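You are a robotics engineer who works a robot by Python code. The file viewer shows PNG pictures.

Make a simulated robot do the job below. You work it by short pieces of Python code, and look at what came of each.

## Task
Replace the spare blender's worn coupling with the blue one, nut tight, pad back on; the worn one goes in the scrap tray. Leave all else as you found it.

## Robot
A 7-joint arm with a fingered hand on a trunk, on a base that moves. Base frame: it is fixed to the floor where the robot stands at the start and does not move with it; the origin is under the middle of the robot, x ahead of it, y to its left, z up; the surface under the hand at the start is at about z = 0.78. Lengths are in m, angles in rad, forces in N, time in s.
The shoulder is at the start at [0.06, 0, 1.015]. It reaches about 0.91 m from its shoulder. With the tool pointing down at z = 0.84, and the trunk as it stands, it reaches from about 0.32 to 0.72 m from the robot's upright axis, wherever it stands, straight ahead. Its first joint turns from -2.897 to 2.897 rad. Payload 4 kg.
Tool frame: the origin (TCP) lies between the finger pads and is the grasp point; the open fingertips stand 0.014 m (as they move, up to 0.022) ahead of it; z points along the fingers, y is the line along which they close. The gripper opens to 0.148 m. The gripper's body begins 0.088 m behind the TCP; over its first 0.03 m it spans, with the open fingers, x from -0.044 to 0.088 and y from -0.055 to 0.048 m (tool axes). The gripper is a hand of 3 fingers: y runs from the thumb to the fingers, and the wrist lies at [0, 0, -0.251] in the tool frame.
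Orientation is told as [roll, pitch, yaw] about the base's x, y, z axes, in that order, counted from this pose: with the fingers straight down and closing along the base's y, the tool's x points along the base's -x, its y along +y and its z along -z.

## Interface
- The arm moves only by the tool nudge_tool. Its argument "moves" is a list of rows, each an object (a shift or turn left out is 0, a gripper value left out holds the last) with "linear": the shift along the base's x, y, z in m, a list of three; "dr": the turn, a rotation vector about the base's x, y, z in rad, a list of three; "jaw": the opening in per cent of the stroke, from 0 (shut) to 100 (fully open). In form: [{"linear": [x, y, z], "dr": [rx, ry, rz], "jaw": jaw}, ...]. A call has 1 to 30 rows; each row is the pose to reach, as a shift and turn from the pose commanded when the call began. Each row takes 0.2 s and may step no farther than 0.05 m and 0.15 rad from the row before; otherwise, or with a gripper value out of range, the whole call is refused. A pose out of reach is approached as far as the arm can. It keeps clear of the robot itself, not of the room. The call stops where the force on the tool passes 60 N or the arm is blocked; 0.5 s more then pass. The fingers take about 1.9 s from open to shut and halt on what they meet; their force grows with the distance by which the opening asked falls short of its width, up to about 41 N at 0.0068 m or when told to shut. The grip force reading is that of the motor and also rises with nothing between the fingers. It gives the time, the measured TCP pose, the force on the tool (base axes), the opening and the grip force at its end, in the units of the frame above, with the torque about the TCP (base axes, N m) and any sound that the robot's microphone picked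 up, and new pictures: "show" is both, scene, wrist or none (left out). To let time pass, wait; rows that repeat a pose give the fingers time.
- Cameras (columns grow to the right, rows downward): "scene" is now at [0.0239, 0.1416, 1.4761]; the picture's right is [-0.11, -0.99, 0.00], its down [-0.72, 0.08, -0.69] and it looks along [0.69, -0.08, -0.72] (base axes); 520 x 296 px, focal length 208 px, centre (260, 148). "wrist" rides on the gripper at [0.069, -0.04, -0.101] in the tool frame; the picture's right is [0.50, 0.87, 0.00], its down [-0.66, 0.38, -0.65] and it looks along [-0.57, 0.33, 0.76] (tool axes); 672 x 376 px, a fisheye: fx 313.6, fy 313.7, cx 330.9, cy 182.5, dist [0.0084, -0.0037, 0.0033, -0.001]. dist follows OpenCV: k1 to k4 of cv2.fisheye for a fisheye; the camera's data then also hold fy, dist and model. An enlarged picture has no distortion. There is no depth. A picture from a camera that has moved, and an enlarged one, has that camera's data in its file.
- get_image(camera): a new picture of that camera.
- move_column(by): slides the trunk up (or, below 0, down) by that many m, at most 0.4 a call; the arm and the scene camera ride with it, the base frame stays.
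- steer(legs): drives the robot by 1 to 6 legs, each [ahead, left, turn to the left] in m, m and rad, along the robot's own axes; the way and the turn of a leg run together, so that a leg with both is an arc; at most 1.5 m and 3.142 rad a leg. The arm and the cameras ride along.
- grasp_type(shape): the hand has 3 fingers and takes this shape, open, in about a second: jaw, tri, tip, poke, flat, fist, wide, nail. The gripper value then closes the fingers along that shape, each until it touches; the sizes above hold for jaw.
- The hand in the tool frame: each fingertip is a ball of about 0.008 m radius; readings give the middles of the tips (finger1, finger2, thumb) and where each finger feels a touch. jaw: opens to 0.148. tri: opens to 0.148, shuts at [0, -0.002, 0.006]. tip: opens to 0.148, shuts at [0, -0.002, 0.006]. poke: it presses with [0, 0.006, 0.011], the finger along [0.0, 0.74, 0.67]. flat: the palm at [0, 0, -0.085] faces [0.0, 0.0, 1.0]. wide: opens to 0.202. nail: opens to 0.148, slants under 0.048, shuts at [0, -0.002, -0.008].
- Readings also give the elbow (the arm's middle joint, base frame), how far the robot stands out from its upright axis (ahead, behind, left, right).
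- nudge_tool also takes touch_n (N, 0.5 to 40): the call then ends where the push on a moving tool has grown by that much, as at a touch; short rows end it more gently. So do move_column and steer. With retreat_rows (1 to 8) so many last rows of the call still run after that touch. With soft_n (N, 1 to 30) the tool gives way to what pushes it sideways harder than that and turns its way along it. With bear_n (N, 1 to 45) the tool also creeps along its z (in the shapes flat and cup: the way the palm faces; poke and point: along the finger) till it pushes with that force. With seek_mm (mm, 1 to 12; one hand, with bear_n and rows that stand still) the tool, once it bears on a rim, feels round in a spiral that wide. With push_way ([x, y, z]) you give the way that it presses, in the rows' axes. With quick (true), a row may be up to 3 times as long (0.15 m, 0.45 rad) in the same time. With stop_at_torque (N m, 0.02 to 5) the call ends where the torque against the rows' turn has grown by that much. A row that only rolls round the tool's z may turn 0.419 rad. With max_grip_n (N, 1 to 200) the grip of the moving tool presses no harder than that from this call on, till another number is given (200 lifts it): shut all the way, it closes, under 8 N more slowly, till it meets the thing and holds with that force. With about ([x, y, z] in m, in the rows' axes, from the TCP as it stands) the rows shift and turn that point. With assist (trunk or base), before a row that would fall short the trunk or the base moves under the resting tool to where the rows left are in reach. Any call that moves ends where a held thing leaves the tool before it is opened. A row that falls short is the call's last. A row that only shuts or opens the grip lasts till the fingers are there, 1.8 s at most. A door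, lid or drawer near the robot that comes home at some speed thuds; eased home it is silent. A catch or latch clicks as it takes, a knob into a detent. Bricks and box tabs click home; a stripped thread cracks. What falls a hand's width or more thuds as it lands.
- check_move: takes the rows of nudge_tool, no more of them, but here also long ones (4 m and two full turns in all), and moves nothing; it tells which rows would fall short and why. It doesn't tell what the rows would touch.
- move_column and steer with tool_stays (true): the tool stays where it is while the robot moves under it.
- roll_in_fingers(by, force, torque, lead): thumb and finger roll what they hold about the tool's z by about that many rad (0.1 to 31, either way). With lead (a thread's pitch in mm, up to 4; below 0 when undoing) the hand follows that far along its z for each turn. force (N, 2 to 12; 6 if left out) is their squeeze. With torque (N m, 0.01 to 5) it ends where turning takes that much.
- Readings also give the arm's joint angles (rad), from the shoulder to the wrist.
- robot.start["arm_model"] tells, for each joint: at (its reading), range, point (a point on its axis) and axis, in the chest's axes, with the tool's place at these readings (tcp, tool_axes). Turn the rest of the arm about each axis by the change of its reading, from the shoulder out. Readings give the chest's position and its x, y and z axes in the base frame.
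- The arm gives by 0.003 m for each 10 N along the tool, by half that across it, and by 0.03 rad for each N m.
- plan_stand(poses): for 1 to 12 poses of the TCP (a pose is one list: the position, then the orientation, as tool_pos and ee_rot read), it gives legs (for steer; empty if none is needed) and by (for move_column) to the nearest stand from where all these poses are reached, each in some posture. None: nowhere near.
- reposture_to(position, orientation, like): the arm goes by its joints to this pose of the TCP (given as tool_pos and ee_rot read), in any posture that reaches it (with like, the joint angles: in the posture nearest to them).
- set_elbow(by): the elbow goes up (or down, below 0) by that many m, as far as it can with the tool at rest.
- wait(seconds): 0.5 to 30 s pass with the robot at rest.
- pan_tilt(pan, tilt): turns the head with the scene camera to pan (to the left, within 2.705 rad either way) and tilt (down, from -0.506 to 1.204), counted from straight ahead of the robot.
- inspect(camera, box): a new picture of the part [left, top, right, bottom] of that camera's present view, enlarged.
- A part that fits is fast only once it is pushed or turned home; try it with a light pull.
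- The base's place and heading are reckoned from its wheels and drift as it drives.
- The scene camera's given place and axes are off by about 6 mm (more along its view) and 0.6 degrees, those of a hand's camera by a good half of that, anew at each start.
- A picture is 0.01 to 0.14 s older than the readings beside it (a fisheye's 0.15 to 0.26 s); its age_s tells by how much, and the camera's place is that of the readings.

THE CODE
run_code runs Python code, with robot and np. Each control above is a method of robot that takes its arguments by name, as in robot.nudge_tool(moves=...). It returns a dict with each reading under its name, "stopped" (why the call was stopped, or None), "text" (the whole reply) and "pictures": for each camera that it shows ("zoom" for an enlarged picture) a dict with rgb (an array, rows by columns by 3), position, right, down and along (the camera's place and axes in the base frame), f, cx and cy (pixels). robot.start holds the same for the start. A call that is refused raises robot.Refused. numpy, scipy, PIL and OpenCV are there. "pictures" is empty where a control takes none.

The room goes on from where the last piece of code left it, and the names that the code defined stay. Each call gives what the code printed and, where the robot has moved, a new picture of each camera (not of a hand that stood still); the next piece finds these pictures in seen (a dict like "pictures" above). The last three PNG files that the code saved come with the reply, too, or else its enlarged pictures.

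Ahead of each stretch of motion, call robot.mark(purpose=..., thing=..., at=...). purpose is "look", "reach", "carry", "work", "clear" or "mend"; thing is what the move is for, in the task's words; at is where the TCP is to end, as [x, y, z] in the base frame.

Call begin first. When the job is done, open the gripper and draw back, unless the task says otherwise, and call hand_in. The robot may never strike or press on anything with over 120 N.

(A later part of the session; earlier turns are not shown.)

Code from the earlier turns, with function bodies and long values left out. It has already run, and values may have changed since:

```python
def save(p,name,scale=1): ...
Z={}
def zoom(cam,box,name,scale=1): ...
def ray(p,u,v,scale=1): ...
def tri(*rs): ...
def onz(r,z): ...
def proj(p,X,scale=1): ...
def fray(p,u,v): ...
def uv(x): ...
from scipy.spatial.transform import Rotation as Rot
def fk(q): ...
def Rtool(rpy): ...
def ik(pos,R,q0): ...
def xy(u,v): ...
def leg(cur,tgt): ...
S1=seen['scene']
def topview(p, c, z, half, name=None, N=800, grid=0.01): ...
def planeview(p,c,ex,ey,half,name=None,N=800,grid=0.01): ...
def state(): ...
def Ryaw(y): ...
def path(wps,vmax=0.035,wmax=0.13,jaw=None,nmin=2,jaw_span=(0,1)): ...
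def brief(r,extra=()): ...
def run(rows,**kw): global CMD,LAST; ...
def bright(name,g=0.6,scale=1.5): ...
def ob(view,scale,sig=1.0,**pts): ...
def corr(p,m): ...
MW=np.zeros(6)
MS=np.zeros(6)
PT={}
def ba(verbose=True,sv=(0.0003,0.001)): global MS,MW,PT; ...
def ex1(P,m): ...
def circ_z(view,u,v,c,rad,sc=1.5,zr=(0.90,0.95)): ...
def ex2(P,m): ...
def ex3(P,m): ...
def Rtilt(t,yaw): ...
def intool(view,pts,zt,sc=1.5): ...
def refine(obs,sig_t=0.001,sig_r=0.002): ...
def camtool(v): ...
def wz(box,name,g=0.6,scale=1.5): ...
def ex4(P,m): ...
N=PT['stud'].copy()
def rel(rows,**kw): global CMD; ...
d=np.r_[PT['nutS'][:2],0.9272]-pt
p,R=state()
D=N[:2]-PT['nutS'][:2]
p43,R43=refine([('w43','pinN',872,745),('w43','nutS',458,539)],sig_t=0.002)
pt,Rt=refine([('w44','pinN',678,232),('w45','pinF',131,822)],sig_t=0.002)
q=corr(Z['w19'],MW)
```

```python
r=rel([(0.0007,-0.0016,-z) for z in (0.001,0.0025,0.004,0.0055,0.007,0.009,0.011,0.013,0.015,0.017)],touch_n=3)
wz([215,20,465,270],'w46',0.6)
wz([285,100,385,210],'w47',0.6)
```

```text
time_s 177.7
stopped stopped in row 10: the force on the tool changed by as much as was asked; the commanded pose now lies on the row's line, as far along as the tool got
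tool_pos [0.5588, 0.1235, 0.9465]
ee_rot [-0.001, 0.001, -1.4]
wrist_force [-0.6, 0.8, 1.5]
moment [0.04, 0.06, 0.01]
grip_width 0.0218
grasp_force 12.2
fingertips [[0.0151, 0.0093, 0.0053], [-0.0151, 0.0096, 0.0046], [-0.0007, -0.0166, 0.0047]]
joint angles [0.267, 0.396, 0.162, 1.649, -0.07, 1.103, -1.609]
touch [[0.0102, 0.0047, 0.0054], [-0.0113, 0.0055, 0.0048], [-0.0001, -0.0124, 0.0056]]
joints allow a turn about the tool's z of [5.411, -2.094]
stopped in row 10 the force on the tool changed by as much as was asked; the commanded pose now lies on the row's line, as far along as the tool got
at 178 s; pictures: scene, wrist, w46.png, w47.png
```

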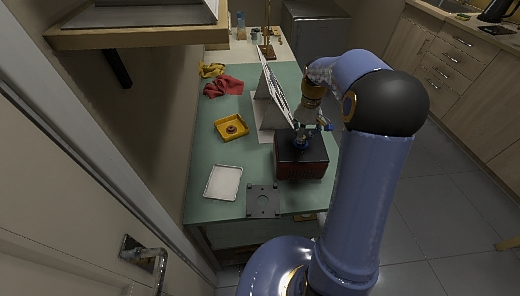

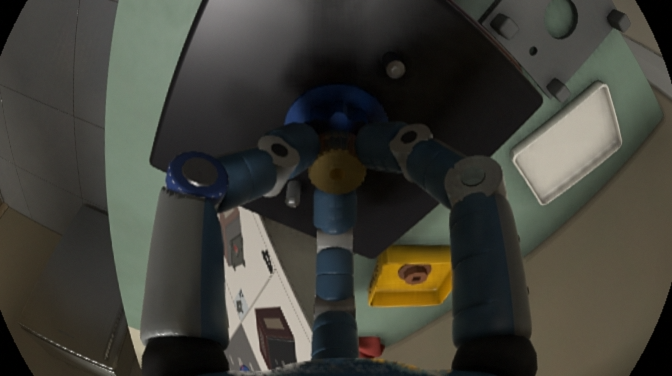

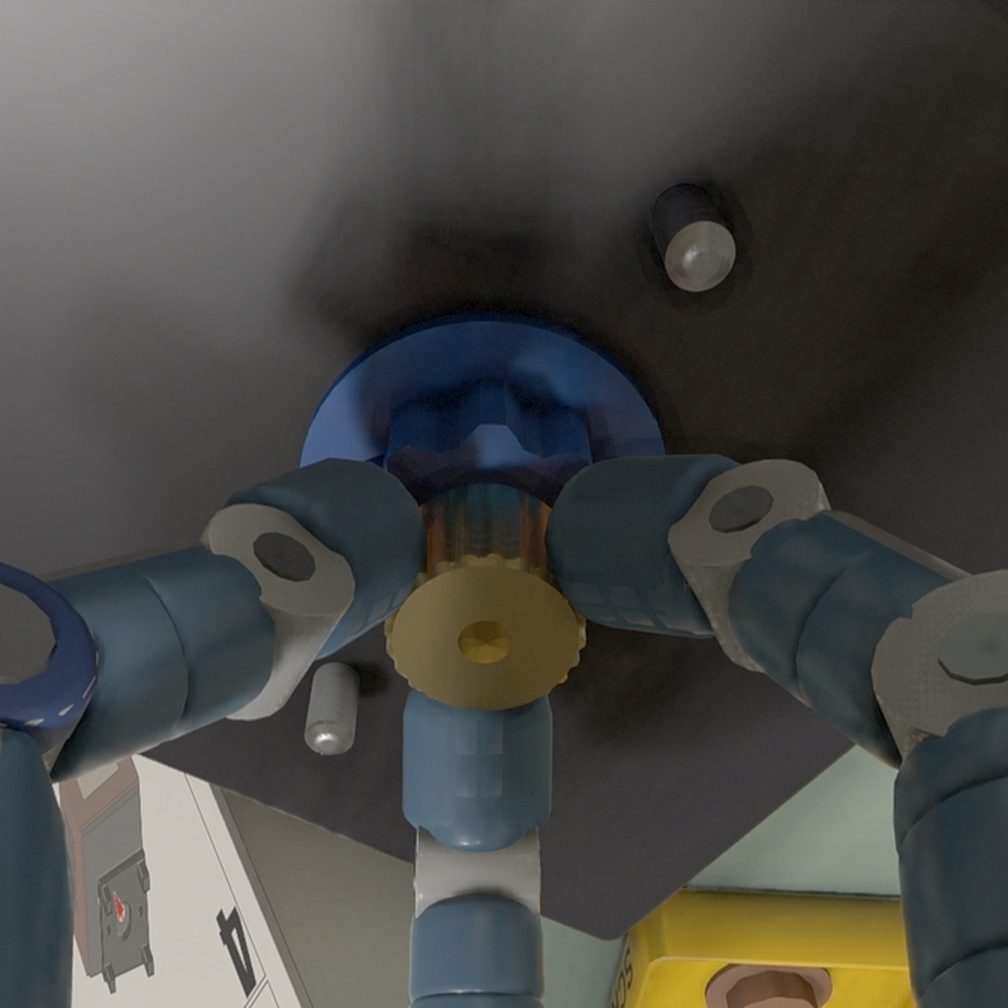

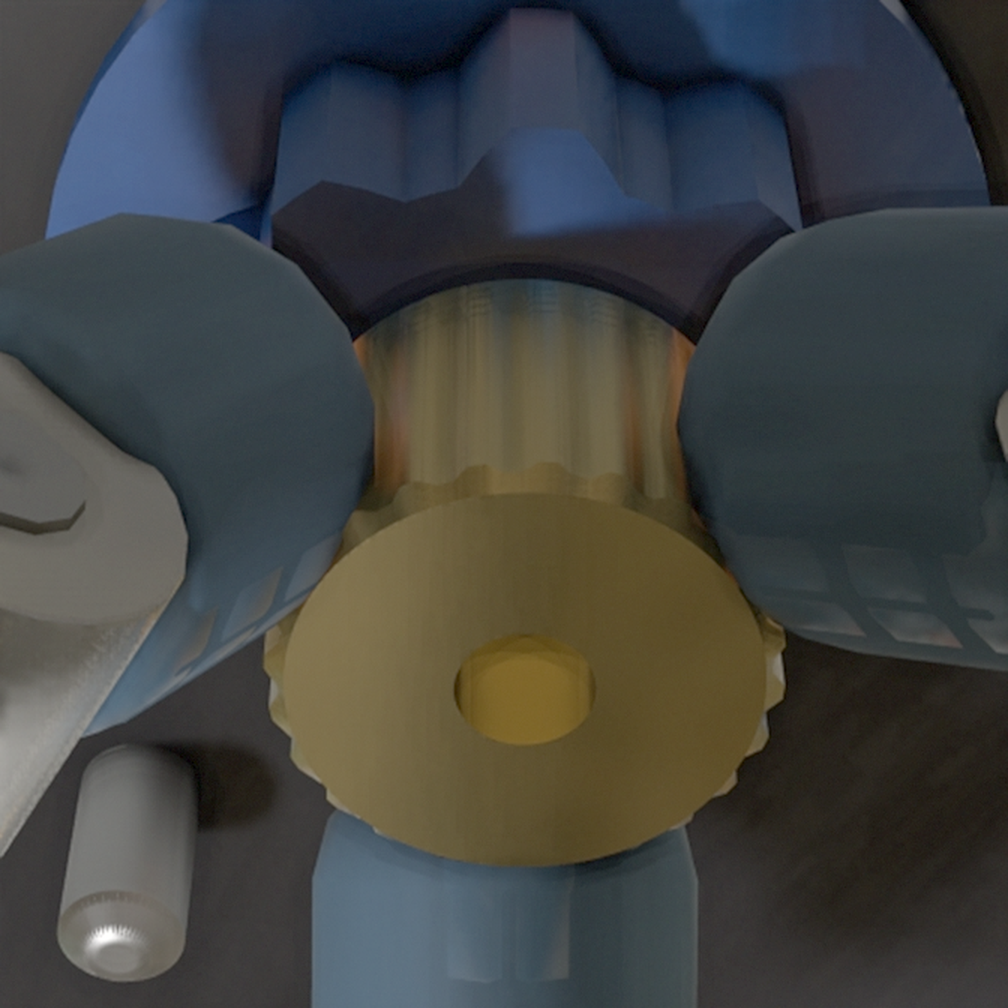

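```python
pt,Rt=refine([('w46','pinN',701,264),('w47','pinF',119,955)],sig_t=0.002); print(pt)
robot.mark(purpose="work",thing="the nut",at=[float(N[0]),float(N[1]),0.943])
LAST=robot.roll_in_fingers(by=28,force=8,torque=0.15,lead=1.15); brief(LAST); CMD=None
wz([215,20,465,270],'w48',0.6)
wz([285,100,385,210],'w49',0.6)
```

```text
refine [-0.0018  0.0007 -0.0008  0.0003  0.0001 -0.0007] [ 0.2  0.1 -0.3 -0.3]
[0.556  0.1222 0.9465]
time_s 246.9
stopped the twist at the wrist rose to the torque asked for
tool_pos [0.5595, 0.1236, 0.9406]
ee_rot [0.001, -0.004, 0.036]
wrist_force [0.0, -0.3, 0.4]
moment [-0.02, 0.0, 0.01]
grip_width 0.0306
grasp_force 0.1
fingertips [[0.0196, 0.0114, 0.0048], [-0.0204, 0.0121, 0.0057], [0.0, -0.0233, 0.006]]
joint angles [-0.485, 0.531, -0.86, 1.66, 0.435, 1.154, 2.834]
mean force [-0.14, 0.14, 0.1]
fingers rolled 20.42
strokes 8
at 247 s; pictures: scene, wrist, w48.png, w49.png
```

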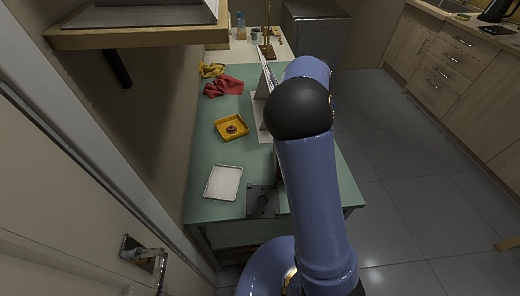

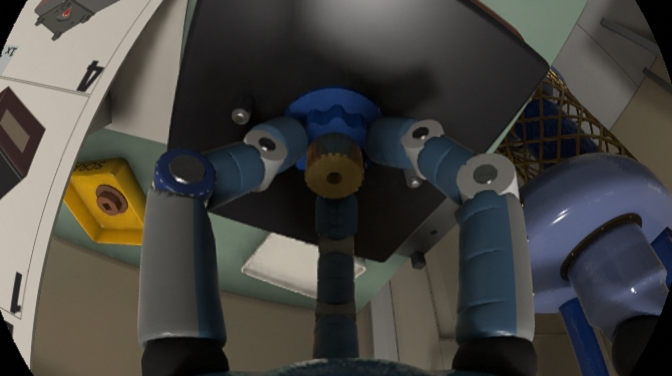

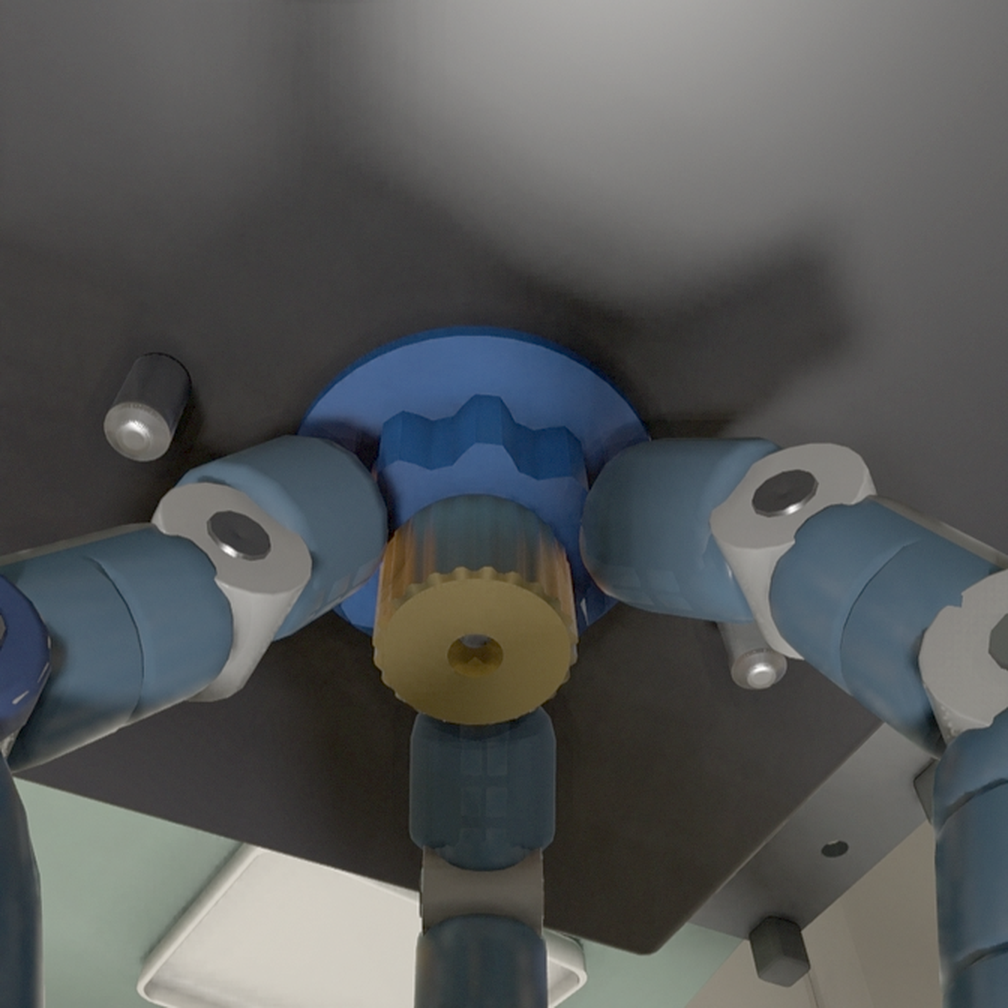

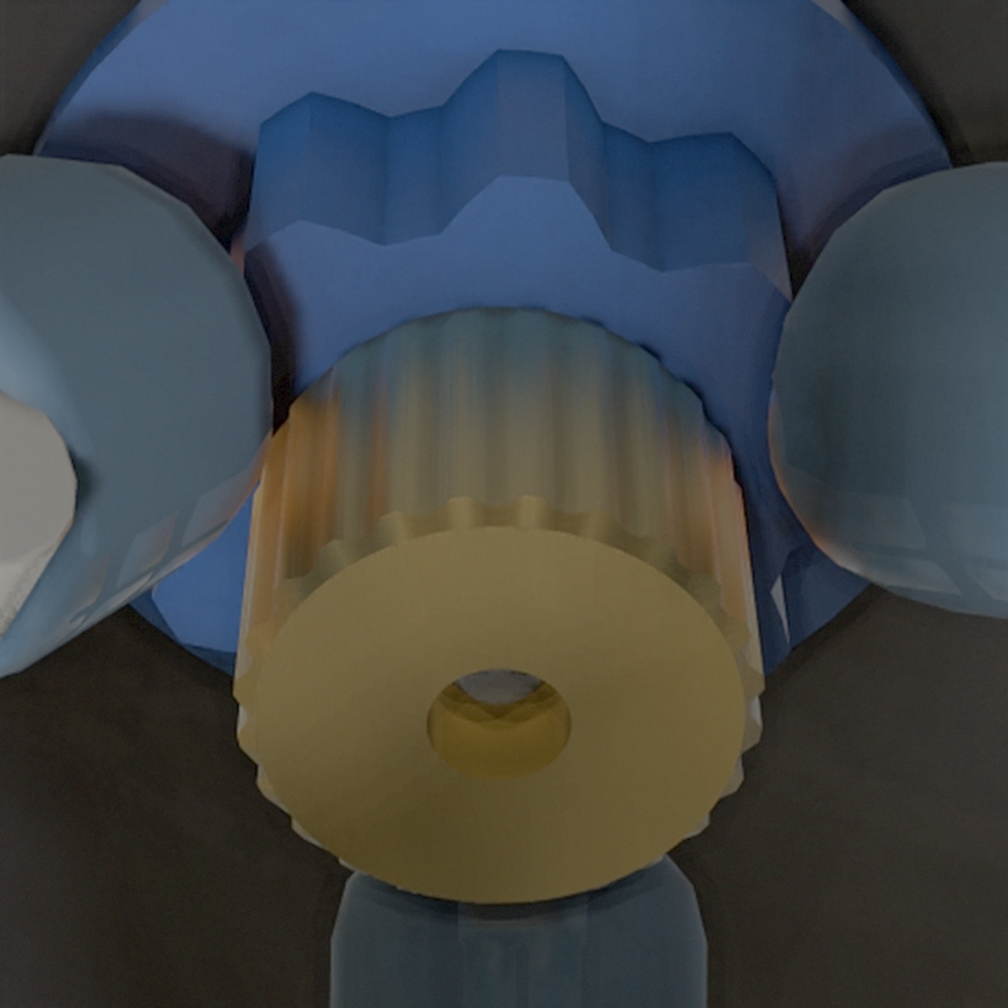

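```python
pt,Rt=refine([('w48','pinN',760,674),('w48','pinF',131,437)],sig_t=0.002); print(pt,LAST['elbow'])
def stud_depth(view,hole,edge,zn=0.9431,rs=0.002):
    q=corr(Z[view],MW); c=onz(ray(q,*hole,1.5),zn); o,d=ray(q,*edge,1.5)
    h=d[:2]/np.linalg.norm(d[:2]); t=((c[:2]-o[:2])@h+rs)/(d[:2]@h); return round((zn-(o+t*d)[2])*1000,2)
print('found',stud_depth('w25',(535,561),(535,552)),stud_depth('w16',(556,666),(556,651)),stud_depth('w19',(549,622),(549,609)),stud_depth('w24',(504,517),(504,514)),stud_depth('w14',(506,655),(506,655)))
print('one turn out',stud_depth('w26',(510,583),(510,566)))
print('now',stud_depth('w49',(499,723),(499,704)))
q=corr(S1,MS)
for a in [(228,29),(45,31)]:
    x=onz(ray(q,*a),1.375); print('shelf corner',x,uv(x))
print(uv(LAST['elbow']))
```

```text
refine [-0.0003 -0.0002 -0.0015  0.0003  0.     -0.0005] [-0.2  0.2  0.1 -0.2]
[0.5559 0.1221 0.9402] [0.6271, 0.4267, 1.2949]
found 3.95 4.04 4.04 4.01 3.48
one turn out 5.22
now 3.81
shelf corner [0.7297 0.3625 1.375 ] [ 0.4371 -0.0022]
shelf corner [0.9636 0.4002 1.375 ] [ 0.6736 -0.015 ]
[0.3504 0.0822]
at 247 s; pictures: none, as the robot has not moved
```

```python
p,R=state(); zax=-R[:,2]
L=(0.0009,-0.0006,0.0025)
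angs=[0.2,0.6,1.0,1.4,1.8,2.2,2.6,3.0,3.3,3.5]
rows=[L+(None,26)]+[L+(zax*a,26) for a in angs]
r=rel(rows)
wz([215,20,465,270],'w50',0.6)
wz([285,100,385,210],'w51',0.6)
```

```text
time_s 249.6
stopped None
tool_pos [0.559, 0.1221, 0.9431]
ee_rot [-0.002, 0.004, -2.743]
wrist_force [-0.7, 0.3, -1.0]
moment [0.03, 0.0, 0.01]
grip_width 0.0394
grasp_force 0.0
fingertips [[0.0233, 0.013, 0.0052], [-0.0227, 0.0143, 0.0059], [-0.0005, -0.0283, 0.0058]]
joint angles [0.04, 0.401, -0.131, 1.651, 0.061, 1.096, -0.372]
joints allow a turn about the tool's z of [4.189, -3.491]
at 250 s; pictures: scene, wrist, w50.png, w51.png
```

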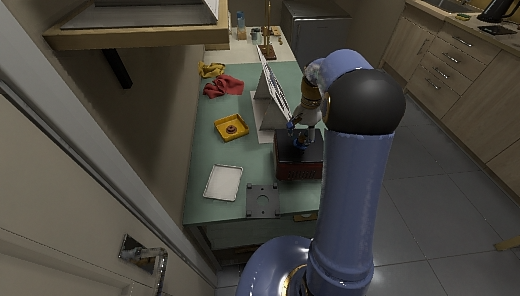

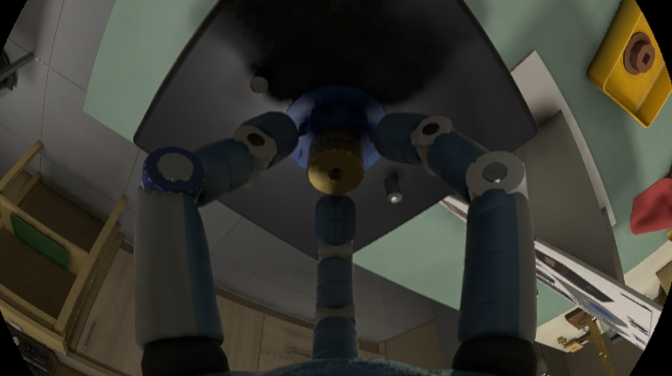

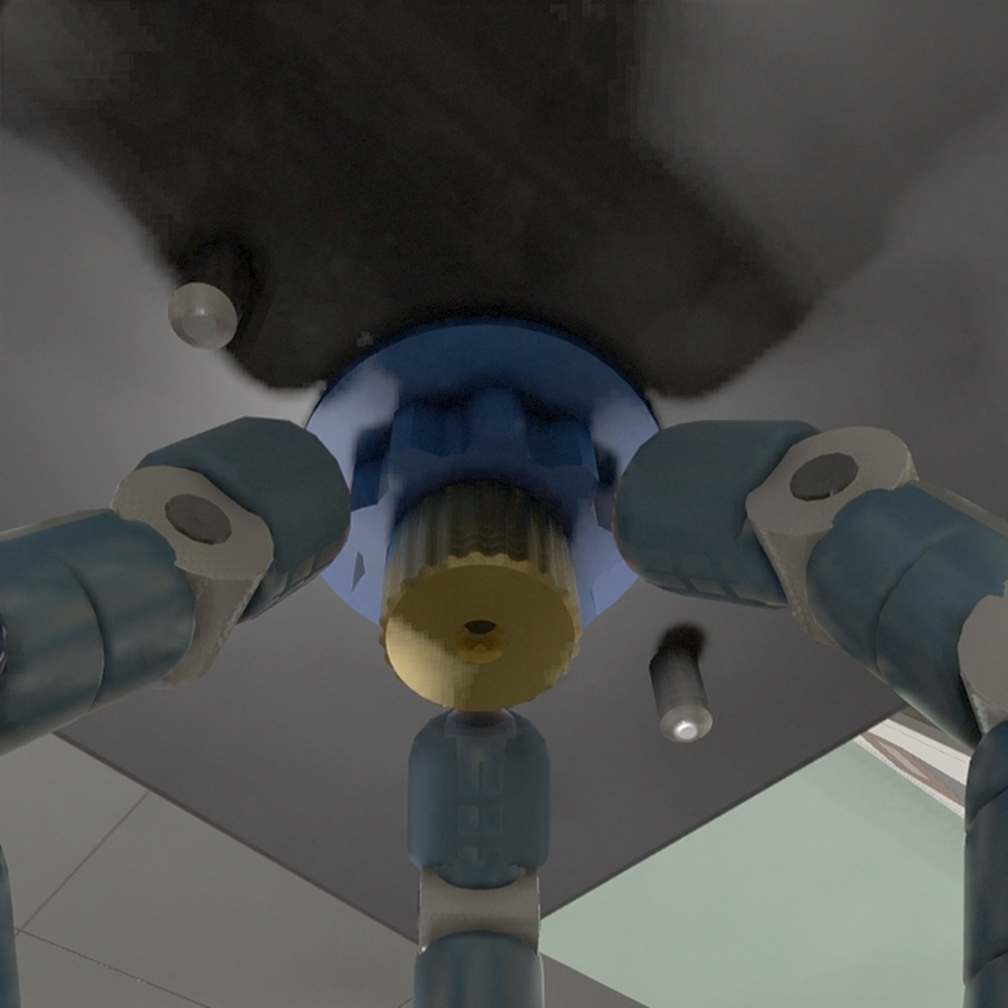

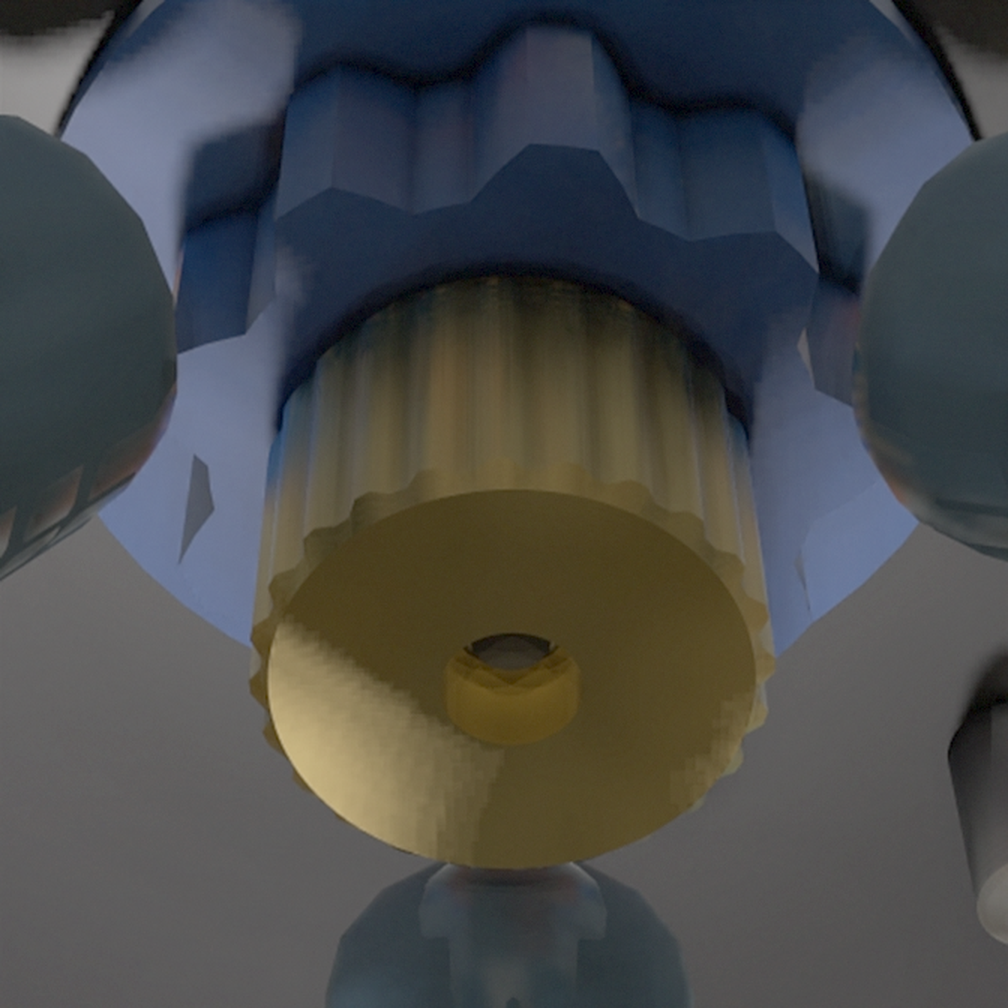

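```python
pt,Rt=refine([('w50','pinN',200,324),('w50','pinF',686,731),('w51','nut',512,688)],sig_t=0.002); d=np.r_[N[:2],0.9425]-pt; print(pt,d,stud_depth('w51',(512,688),(512,669)))
r=rel([tuple(d)+(None,19),tuple(d)+(None,0)],max_grip_n=25)
p,R=state()
r=rel([(0,0,0,R[:,2]*0.03*k) for k in range(1,21)],stop_at_torque=0.3)
wz([285,100,385,210],'w52',0.6)
```

```text
refine [-0.0007 -0.0003 -0.0004 -0.001  -0.0005 -0.0037] [ 1.2 -1.5 -1.4  0.6 -0.2  1.1]
[0.5577 0.1213 0.9425] [-0.0007 -0.0001 -0.    ] 3.93
time_s 250.9
stopped None
tool_pos [0.5572, 0.1214, 0.9428]
ee_rot [-0.002, 0.004, -2.747]
wrist_force [-0.9, -0.5, -0.9]
moment [-0.01, -0.02, 0.05]
grip_width 0.0272
grasp_force 25.4
fingertips [[0.0147, 0.0094, 0.0048], [-0.0133, 0.0074, 0.0025], [0.0007, -0.0166, 0.0039]]
joint angles [0.04, 0.403, -0.133, 1.649, 0.061, 1.096, -0.372]
touch [[0.0108, 0.0062, 0.0042], [-0.0095, 0.0043, 0.0024], [0.0013, -0.013, 0.0043]]
joints allow a turn about the tool's z of [4.189, -3.491]
time_s 257.6
stopped stopped in row 20: the torque grew by the amount asked; the commanded pose is now the measured one
tool_pos [0.5595, 0.1211, 0.9425]
ee_rot [0.0, 0.005, 2.967]
wrist_force [0.1, -0.7, 0.2]
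moment [0.04, 0.03, 0.34]
grip_width 0.0261
grasp_force 25.1
fingertips [[0.0126, 0.0096, 0.0034], [-0.014, 0.0093, 0.0043], [-0.0007, -0.0182, 0.0041]]
joint angles [-0.038, 0.407, -0.232, 1.651, 0.11, 1.093, 0.164]
touch [[0.0089, 0.0078, 0.0026], [-0.0114, 0.0048, 0.0043], [0.0002, -0.0136, 0.0035]]
joints allow a turn about the tool's z of [3.491, -4.014]
stopped in row 20 the torque grew by the amount asked; the commanded pose is now the measured one
at 258 s; pictures: scene, wrist, w52.png
```

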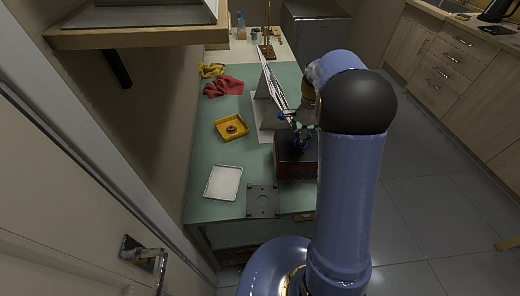

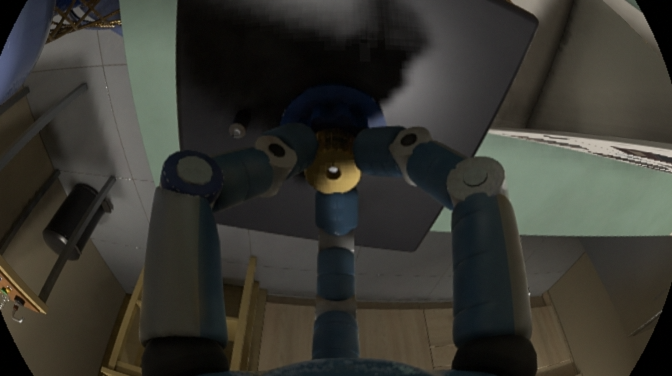

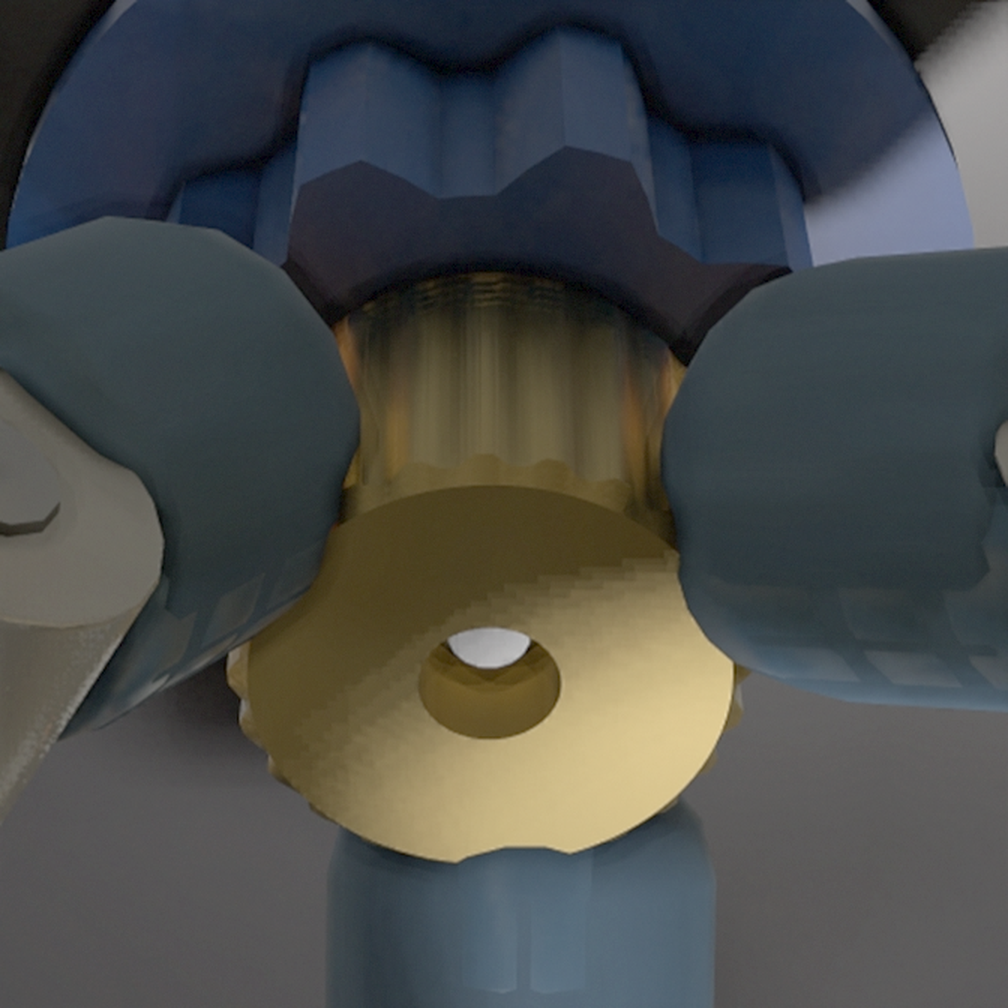

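```python
print(stud_depth('w52',(490,683),(490,669)))
robot.mark(purpose="clear",thing="the nut",at=[float(N[0]),float(N[1]),0.98])
r=rel([(0,0,0,None,18),(0,0,0.001,None,26),(0,0,0.012,None,34),(0.002,0.004,0.03,None,46),(0.006,0.012,0.04,None,58)])
robot.mark(purpose="reach",thing="the pad",at=[0.678,0.306,0.796])
LAST=robot.grasp_type(shape='wide'); CMD=None
r=run(path([([0.615,0.225,0.98],Ryaw(-3.14)),([0.672,0.304,0.935],Ryaw(-3.02)),([0.677,0.306,0.835],Ryaw(-3.008))],vmax=0.03,jaw=(100,78),jaw_span=(0,0.6)))
wz([205,10,465,240],'w53',0.5)
```

```text
3.54
time_s 259.1
stopped None
tool_pos [0.5665, 0.1332, 0.9855]
ee_rot [0.002, 0.006, 2.958]
wrist_force [0.2, -0.6, 0.6]
moment [0.05, -0.03, 0.0]
grip_width 0.0719
grasp_force 0.1
fingertips [[0.0368, 0.0218, 0.0063], [-0.0363, 0.0222, 0.0054], [0.0002, -0.0452, 0.0063]]
joint angles [-0.061, 0.332, -0.236, 1.628, 0.087, 1.189, 0.204]
joints allow a turn about the tool's z of [3.665, -3.316]
time_s 263.1
stopped None
tool_pos [0.6756, 0.3047, 0.8346]
ee_rot [0.002, 0.002, -3.009]
wrist_force [-0.7, -0.4, -0.6]
moment [-0.02, -0.01, 0.03]
grip_width 0.1544
grasp_force 0.0
fingertips [[0.075, 0.0433, 0.0037], [-0.0746, 0.0439, 0.0033], [0.0001, -0.0865, 0.0021]]
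joint angles [-0.302, 0.225, -0.026, 2.33, 0.014, 0.585, 0.347]
joints allow a turn about the tool's z of [3.665, -4.363]
at 263 s; pictures: scene, wrist, w53.png
```

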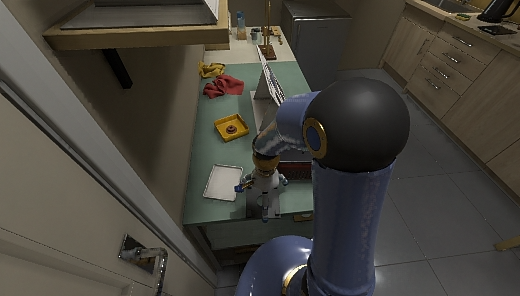

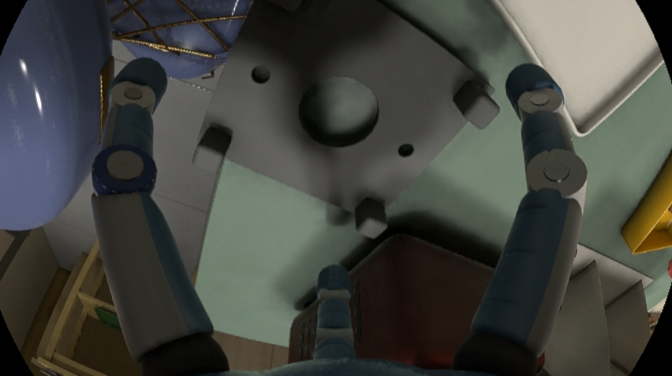

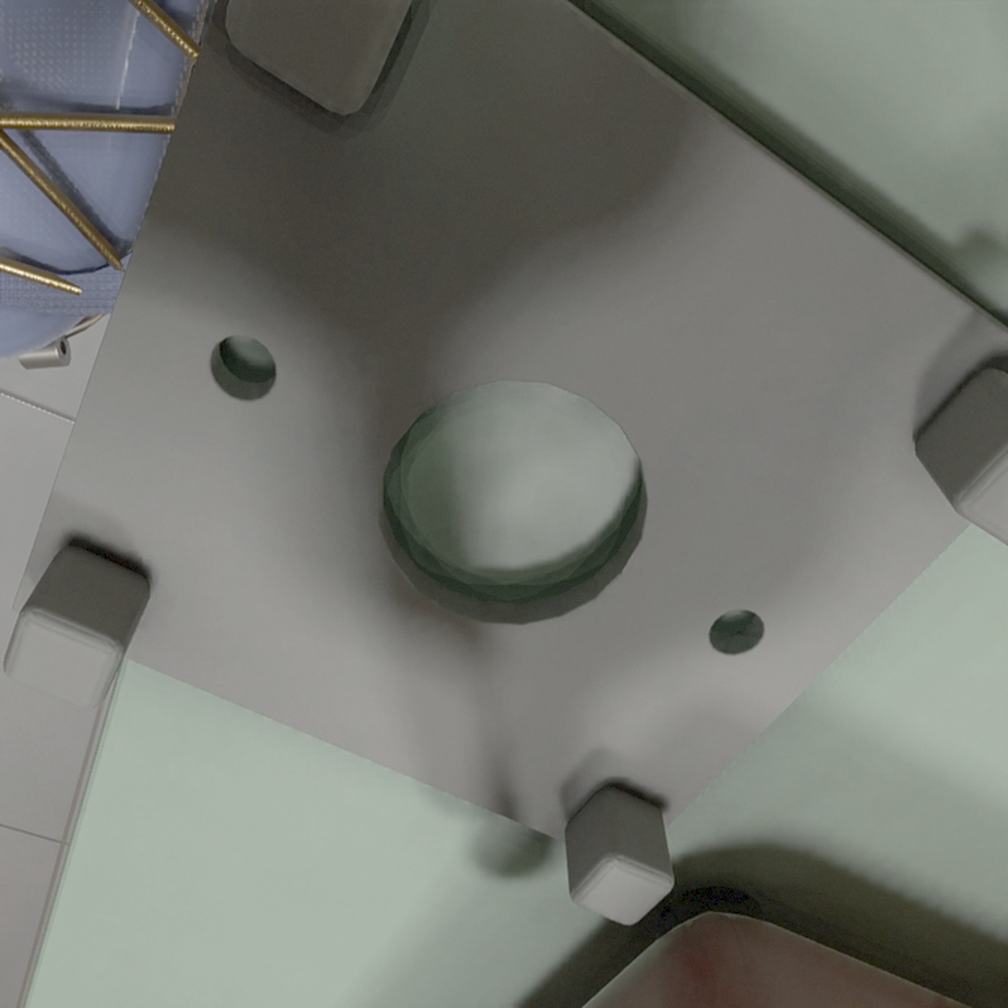

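```python
SP=np.linalg.norm(PT['pinN']-PT['pinF']); print(SP)
def padpose(view,hN,hF,up=None):
    """pad's middle (top face) and yaw in the tool frame; up = its normal in the tool frame"""
    q=corr(Z[view],MW); p,R=Z[view]['tool']; up=R.T@[0,0,1.] if up is None else np.array(up)
    P=[]
    for a in (hN,hF):
        o,d=ray(q,*a,1.5); o=R.T@(o-p); d=R.T@d; P.append(d/-(d@up))
    s=SP/np.linalg.norm(P[0]-P[1]); A,B=o+s*P[0],o+s*P[1]
    return (A+B)/2,np.arctan2(-(B-A)[0],(B-A)[1]),A,B
for v,a,b in [('w21',(178,383),(869,716)),('w20',(168,376),(866,709)),('w23',(319,403),(777,664)),('w53',(243,367),(736,632))]:
    c,y,A,B=padpose(v,a,b); p,R=Z[v]['tool']; print(v,c,round(y,4),'world',p+R@c,'tool',p)
p,R=Z['w19']['tool']; print('w19 pins',R.T@((PT['pinN']+PT['pinF'])/2-p))
```

```text
0.09196172277977684
w21 [0.0011 0.0002 0.005 ] 0.0023 world [0.6765 0.3061 0.7904] tool [0.6754 0.3061 0.7955]
w20 [ 0.0017 -0.0009  0.005 ] -0.003 world [0.5559 0.1209 0.9714] tool [0.5544 0.1197 0.9764]
w23 [0.0019 0.0025 0.0758] 0.003 world [0.6777 0.3063 0.79  ] tool [0.6757 0.3075 0.8658]
w53 [ 0.0042 -0.0006  0.045 ] 0.0032 world [0.6779 0.3062 0.7908] tool [0.6736 0.3051 0.8357]
w19 pins [ 0.0022 -0.0021  0.0012]
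at 263 s; pictures: none, as the robot has not moved
```

```python
c,y,A,B=padpose('w53',(243,367),(736,632)); p,R=Z['w53']['tool']; cw=p+R@c
Ry=Ryaw(np.arctan2(-(R@(B-A))[0],(R@(B-A))[1])); RP2=Rot.from_rotvec(0.011*Ry[:,0]).as_matrix()@Ry
d=cw+0.002*Ry[:,1]+[0,0,0.0058]-p; dr=Rot.from_matrix(RP2@R.T).as_rotvec(); print(d,dr)
r=rel([(d[0]*0.6,d[1]*0.6,d[2]*0.15,dr*0.6),(d[0],d[1],d[2]*0.45,dr),(d[0],d[1],d[2]*0.75,dr),(d[0],d[1],d[2]*0.93,dr),(d[0],d[1],d[2],dr,76)])
wz([205,55,445,250],'w54',0.5)
```

```text
[ 0.0045 -0.0009 -0.0391] [ 0.0123  0.0054 -0.0032]
time_s 264.5
stopped None
tool_pos [0.6807, 0.3045, 0.7942]
ee_rot [-0.013, -0.007, -3.014]
wrist_force [-0.5, 0.1, -0.4]
moment [0.04, -0.02, 0.02]
grip_width 0.1539
grasp_force 0.0
fingertips [[0.0729, 0.0418, 0.0043], [-0.0726, 0.0435, 0.0038], [-0.0006, -0.0849, 0.0044]]
joint angles [-0.312, 0.351, -0.023, 2.328, 0.014, 0.478, 0.367]
joints allow a turn about the tool's z of [3.665, -4.363]
at 264 s; pictures: scene, wrist, w54.png
```

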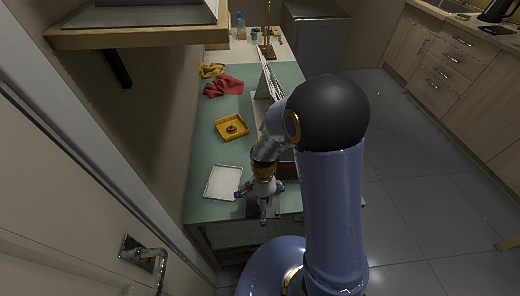

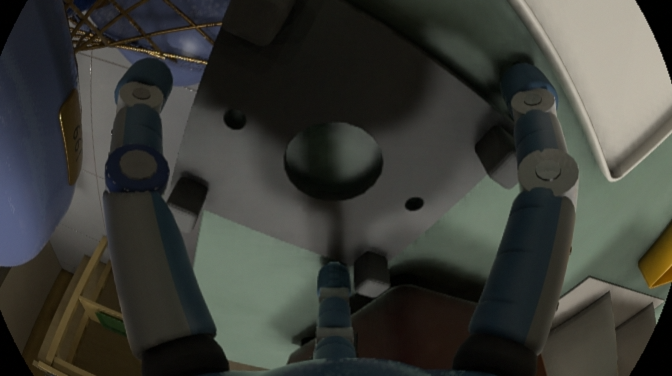

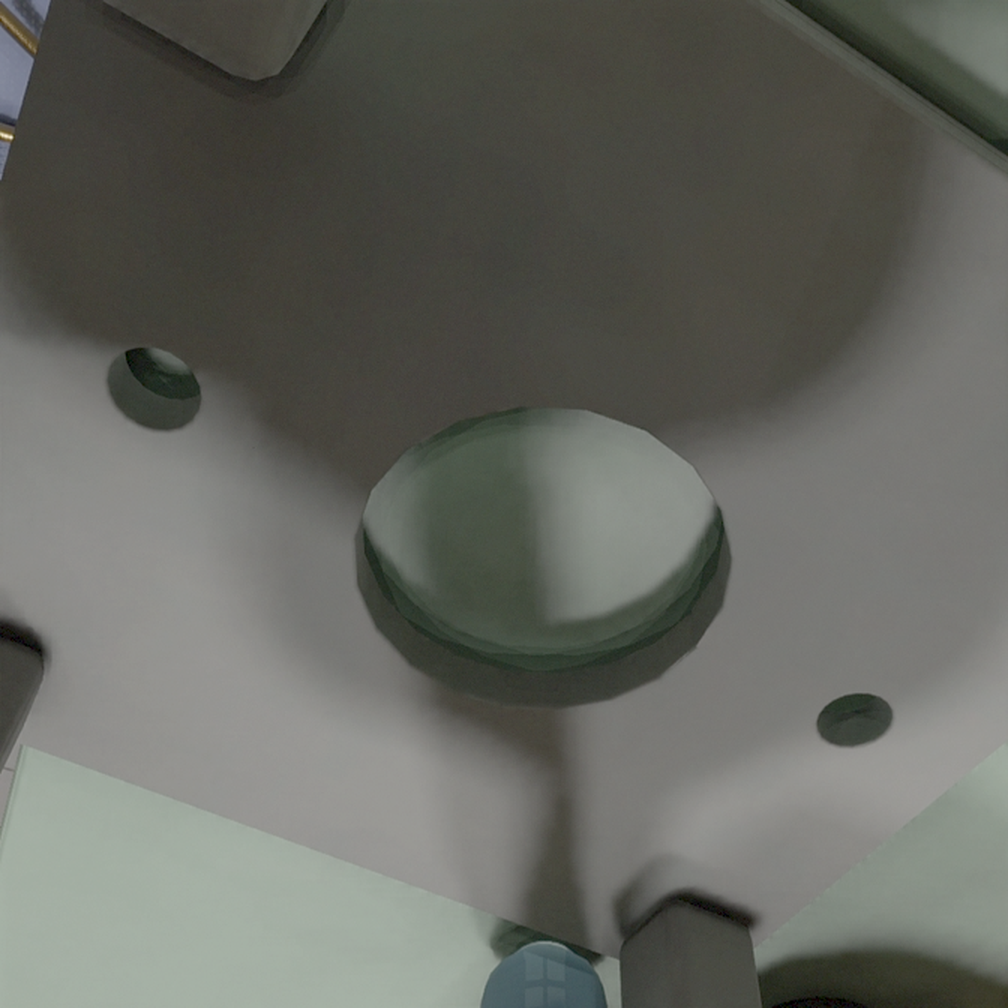

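```python
c,y,A,B=padpose('w54',(154,389),(855,719)); print(c,y)
dz=float(np.clip(0.0057-c[2],-0.002,0.002))
r=rel([(0,0,dz,None,72),(0,0,dz,None,68),(0,0,dz,None,62),(0,0,dz,None,55),(0,0,dz,None,55)],max_grip_n=25)
robot.mark(purpose="carry",thing="the pad",at=[float(N[0]),float(N[1]),0.926])
r=rel([(0,0,z) for z in (0.003,0.01,0.025,0.045)])
wz([205,55,445,250],'w55',0.5)
```

```text
[ 0.     -0.0017  0.0043] -0.005418087998910579
time_s 266.1
stopped None
tool_pos [0.6805, 0.3068, 0.7961]
ee_rot [-0.016, -0.005, -3.015]
wrist_force [0.6, 0.9, 0.9]
moment [0.08, 0.02, 0.01]
grip_width 0.1356
grasp_force 25.3
fingertips [[0.0651, 0.0359, 0.0071], [-0.0637, 0.0358, 0.0072], [0.0009, -0.0713, 0.0084]]
joint angles [-0.309, 0.346, -0.023, 2.327, 0.017, 0.485, 0.363]
mean force [0.43, 0.25, 1.37]
touch [[0.0606, 0.0355, 0.0067], [-0.0599, 0.0351, 0.006], [0.0003, -0.0675, 0.0071]]
joints allow a turn about the tool's z of [3.665, -4.363]
time_s 267.4
stopped None
tool_pos [0.6801, 0.3047, 0.841]
ee_rot [-0.012, -0.006, -3.017]
wrist_force [-0.3, 0.1, -2.0]
moment [-0.02, -0.02, -0.01]
grip_width 0.1354
grasp_force 24.9
fingertips [[0.0651, 0.0359, 0.0071], [-0.0637, 0.0358, 0.0072], [0.0009, -0.0713, 0.0084]]
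joint angles [-0.314, 0.223, -0.026, 2.304, 0.007, 0.628, 0.372]
touch [[0.0601, 0.0363, 0.0059], [-0.0595, 0.0352, 0.0067], [0.0004, -0.0658, 0.0078]]
joints allow a turn about the tool's z of [3.665, -4.363]
at 267 s; pictures: scene, wrist, w55.png
```

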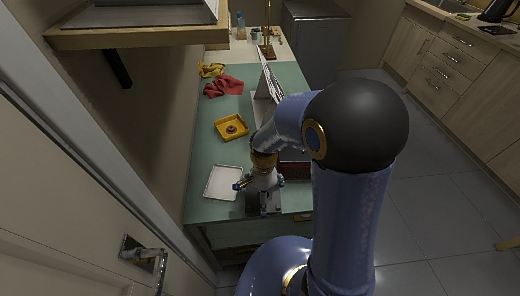

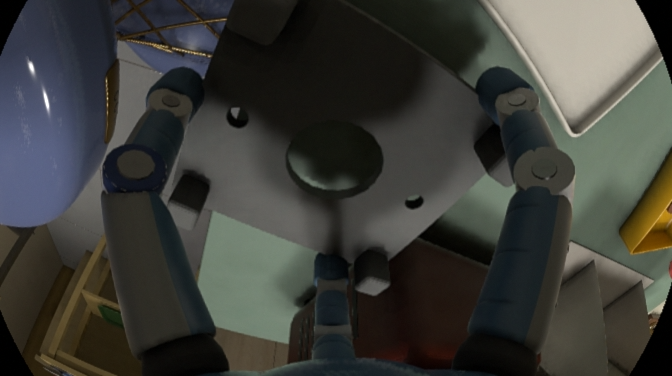

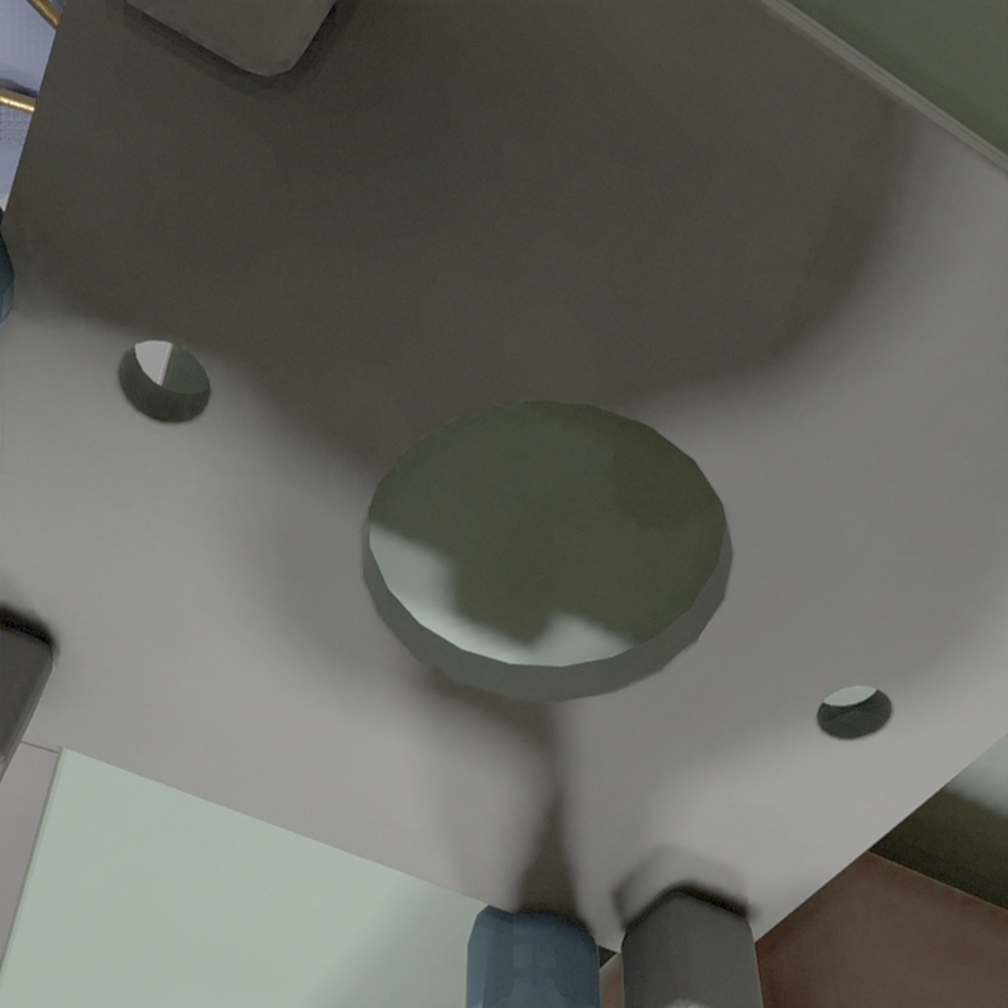

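```python
c,y,A,B=padpose('w55',(165,381),(854,712)); print(c,y)
dp=PT['pinF']-PT['pinN']; Ypins=np.arctan2(-dp[0],dp[1]); print(Ypins)
p,R=state(); CMD=None
Rnow=Z['w55']['tool'][1]; ynow=np.arctan2(-(Rnow@(B-A))[0],(Rnow@(B-A))[1]); dy=(Ypins-ynow+np.pi)%(2*np.pi)-np.pi; print(dy)
RP3=Rot.from_rotvec([0,0,dy]).as_matrix()@R
tgt=N[:2]-(RP3@c)[:2]+[0.001,0.0005]
r=run(path([(np.r_[p[:2],0.90],R),([0.672,0.298,0.955],R),([0.61,0.205,0.982],RP3),(np.r_[tgt,0.975],RP3),(np.r_[tgt,0.962],RP3)],vmax=0.03))
wz([205,55,445,250],'w56',0.5)
```

```text
[-0.     -0.001   0.0061] 0.0012711791277493056
-3.008758613606728
0.008208938618088801
time_s 270.5
stopped None
tool_pos [0.5588, 0.1221, 0.9624]
ee_rot [-0.015, -0.002, -3.004]
wrist_force [0.6, 0.0, -1.2]
moment [-0.01, -0.02, 0.01]
grip_width 0.1354
grasp_force 24.6
fingertips [[0.0651, 0.0359, 0.0071], [-0.0644, 0.0365, 0.0072], [0.0005, -0.0706, 0.0083]]
joint angles [-0.007, 0.398, -0.194, 1.602, 0.079, 1.166, -0.126]
touch [[0.0595, 0.0355, 0.006], [-0.0604, 0.0353, 0.0066], [0.0001, -0.0654, 0.0087]]
joints allow a turn about the tool's z of [3.84, -3.142]
at 270 s; pictures: scene, wrist, w56.png
```

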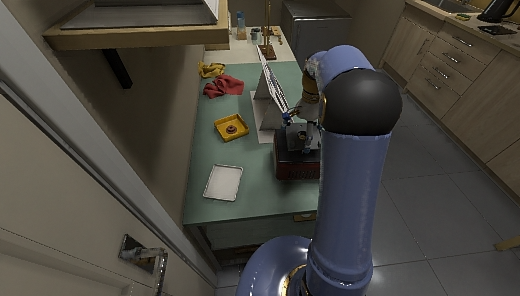

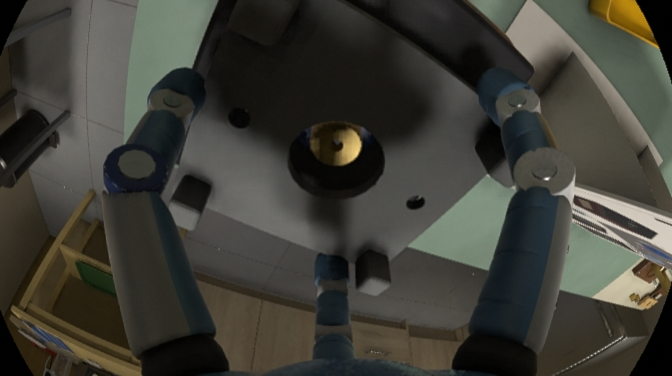

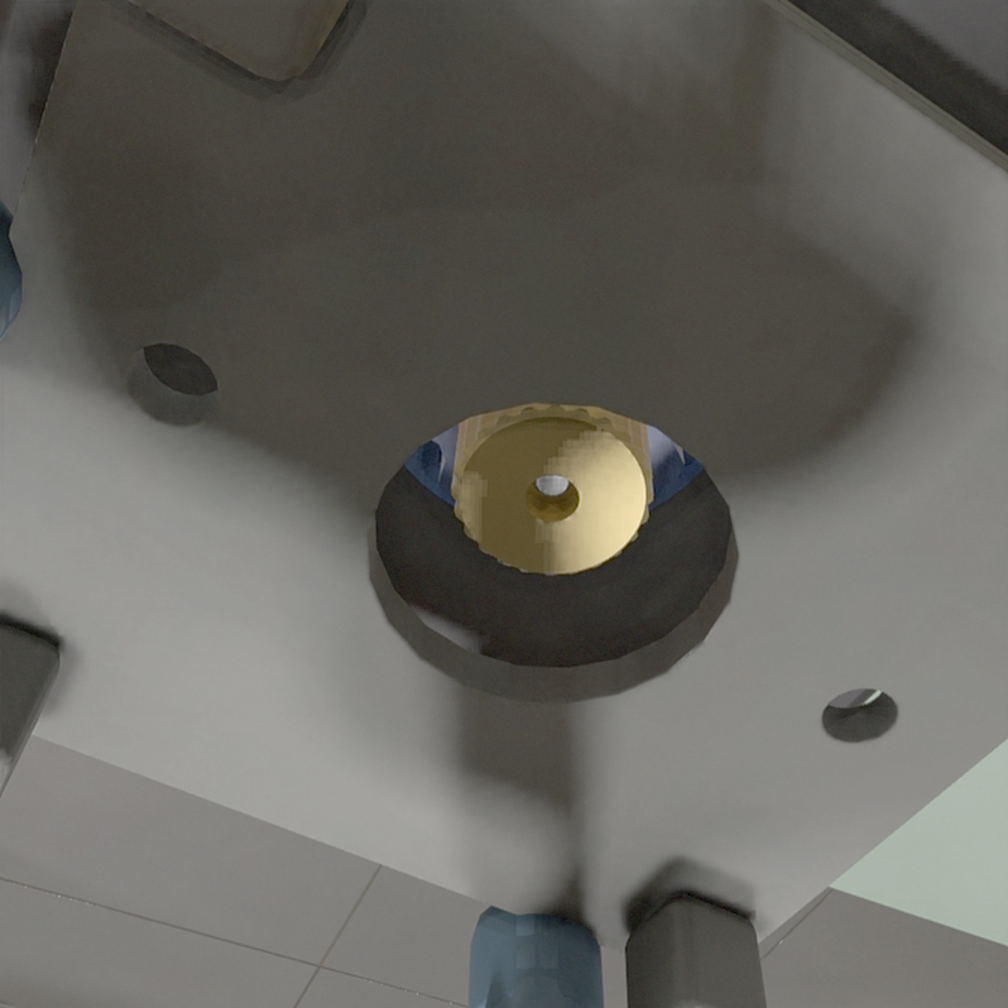

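```python
c,y,A,B=padpose('w56',(172,385),(860,715)); p,R=Z['w56']['tool']; print(c,y,p,'yaw err',np.arctan2(-(R@(B-A))[0],(R@(B-A))[1])-Ypins)
q=corr(Z['w56'],MW)
for z in (0.9416,0.9426,0.9436):
    n=onz(ray(q,553,498,1.5),z); print(z,n,np.linalg.norm(onz(ray(q,459,492,1.5),z)-onz(ray(q,648,492,1.5),z)),'shift',(n-(p+R@c))[:2])
d=(onz(ray(q,553,498,1.5),0.9426)-(p+R@c))[:2]; dz=0.9405-p[2]
r=rel([(d[0]*0.7,d[1]*0.7,dz*0.2),(d[0],d[1],dz*0.55),(d[0],d[1],dz*0.85),(d[0],d[1],dz)],touch_n=4)
wz([205,55,445,250],'w57',0.5)
wz([205,85,275,145],'w58',0.45)
wz([385,170,450,235],'w59',0.5)
```

```text
[ 0.0001 -0.0003  0.0059] -0.0005492397443392897 [0.5564 0.1202 0.9616] yaw err 0.004550724991291055
0.9416 [0.5566 0.1207 0.9416] 0.023495078265997168 shift [0.0002 0.0001]
0.9426 [0.5571 0.1212 0.9426] 0.023304612028014447 shift [0.0007 0.0006]
0.9436 [0.5576 0.1216 0.9436] 0.023114145790031817 shift [0.0012 0.001 ]
time_s 271.9
stopped None
tool_pos [0.559, 0.1217, 0.9412]
ee_rot [-0.015, -0.002, -3.004]
wrist_force [0.5, 0.7, -1.5]
moment [0.02, -0.02, 0.0]
grip_width 0.1354
grasp_force 24.7
fingertips [[0.0647, 0.0372, 0.0065], [-0.0644, 0.0365, 0.0072], [0.0005, -0.0706, 0.0083]]
joint angles [-0.007, 0.419, -0.19, 1.637, 0.084, 1.108, -0.126]
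touch [[0.0599, 0.0361, 0.0056], [-0.0596, 0.0361, 0.0054], [0.0001, -0.0649, 0.0081]]
joints allow a turn about the tool's z of [3.84, -3.142]
at 272 s; pictures: scene, wrist, w57.png, w58.png, w59.png
```

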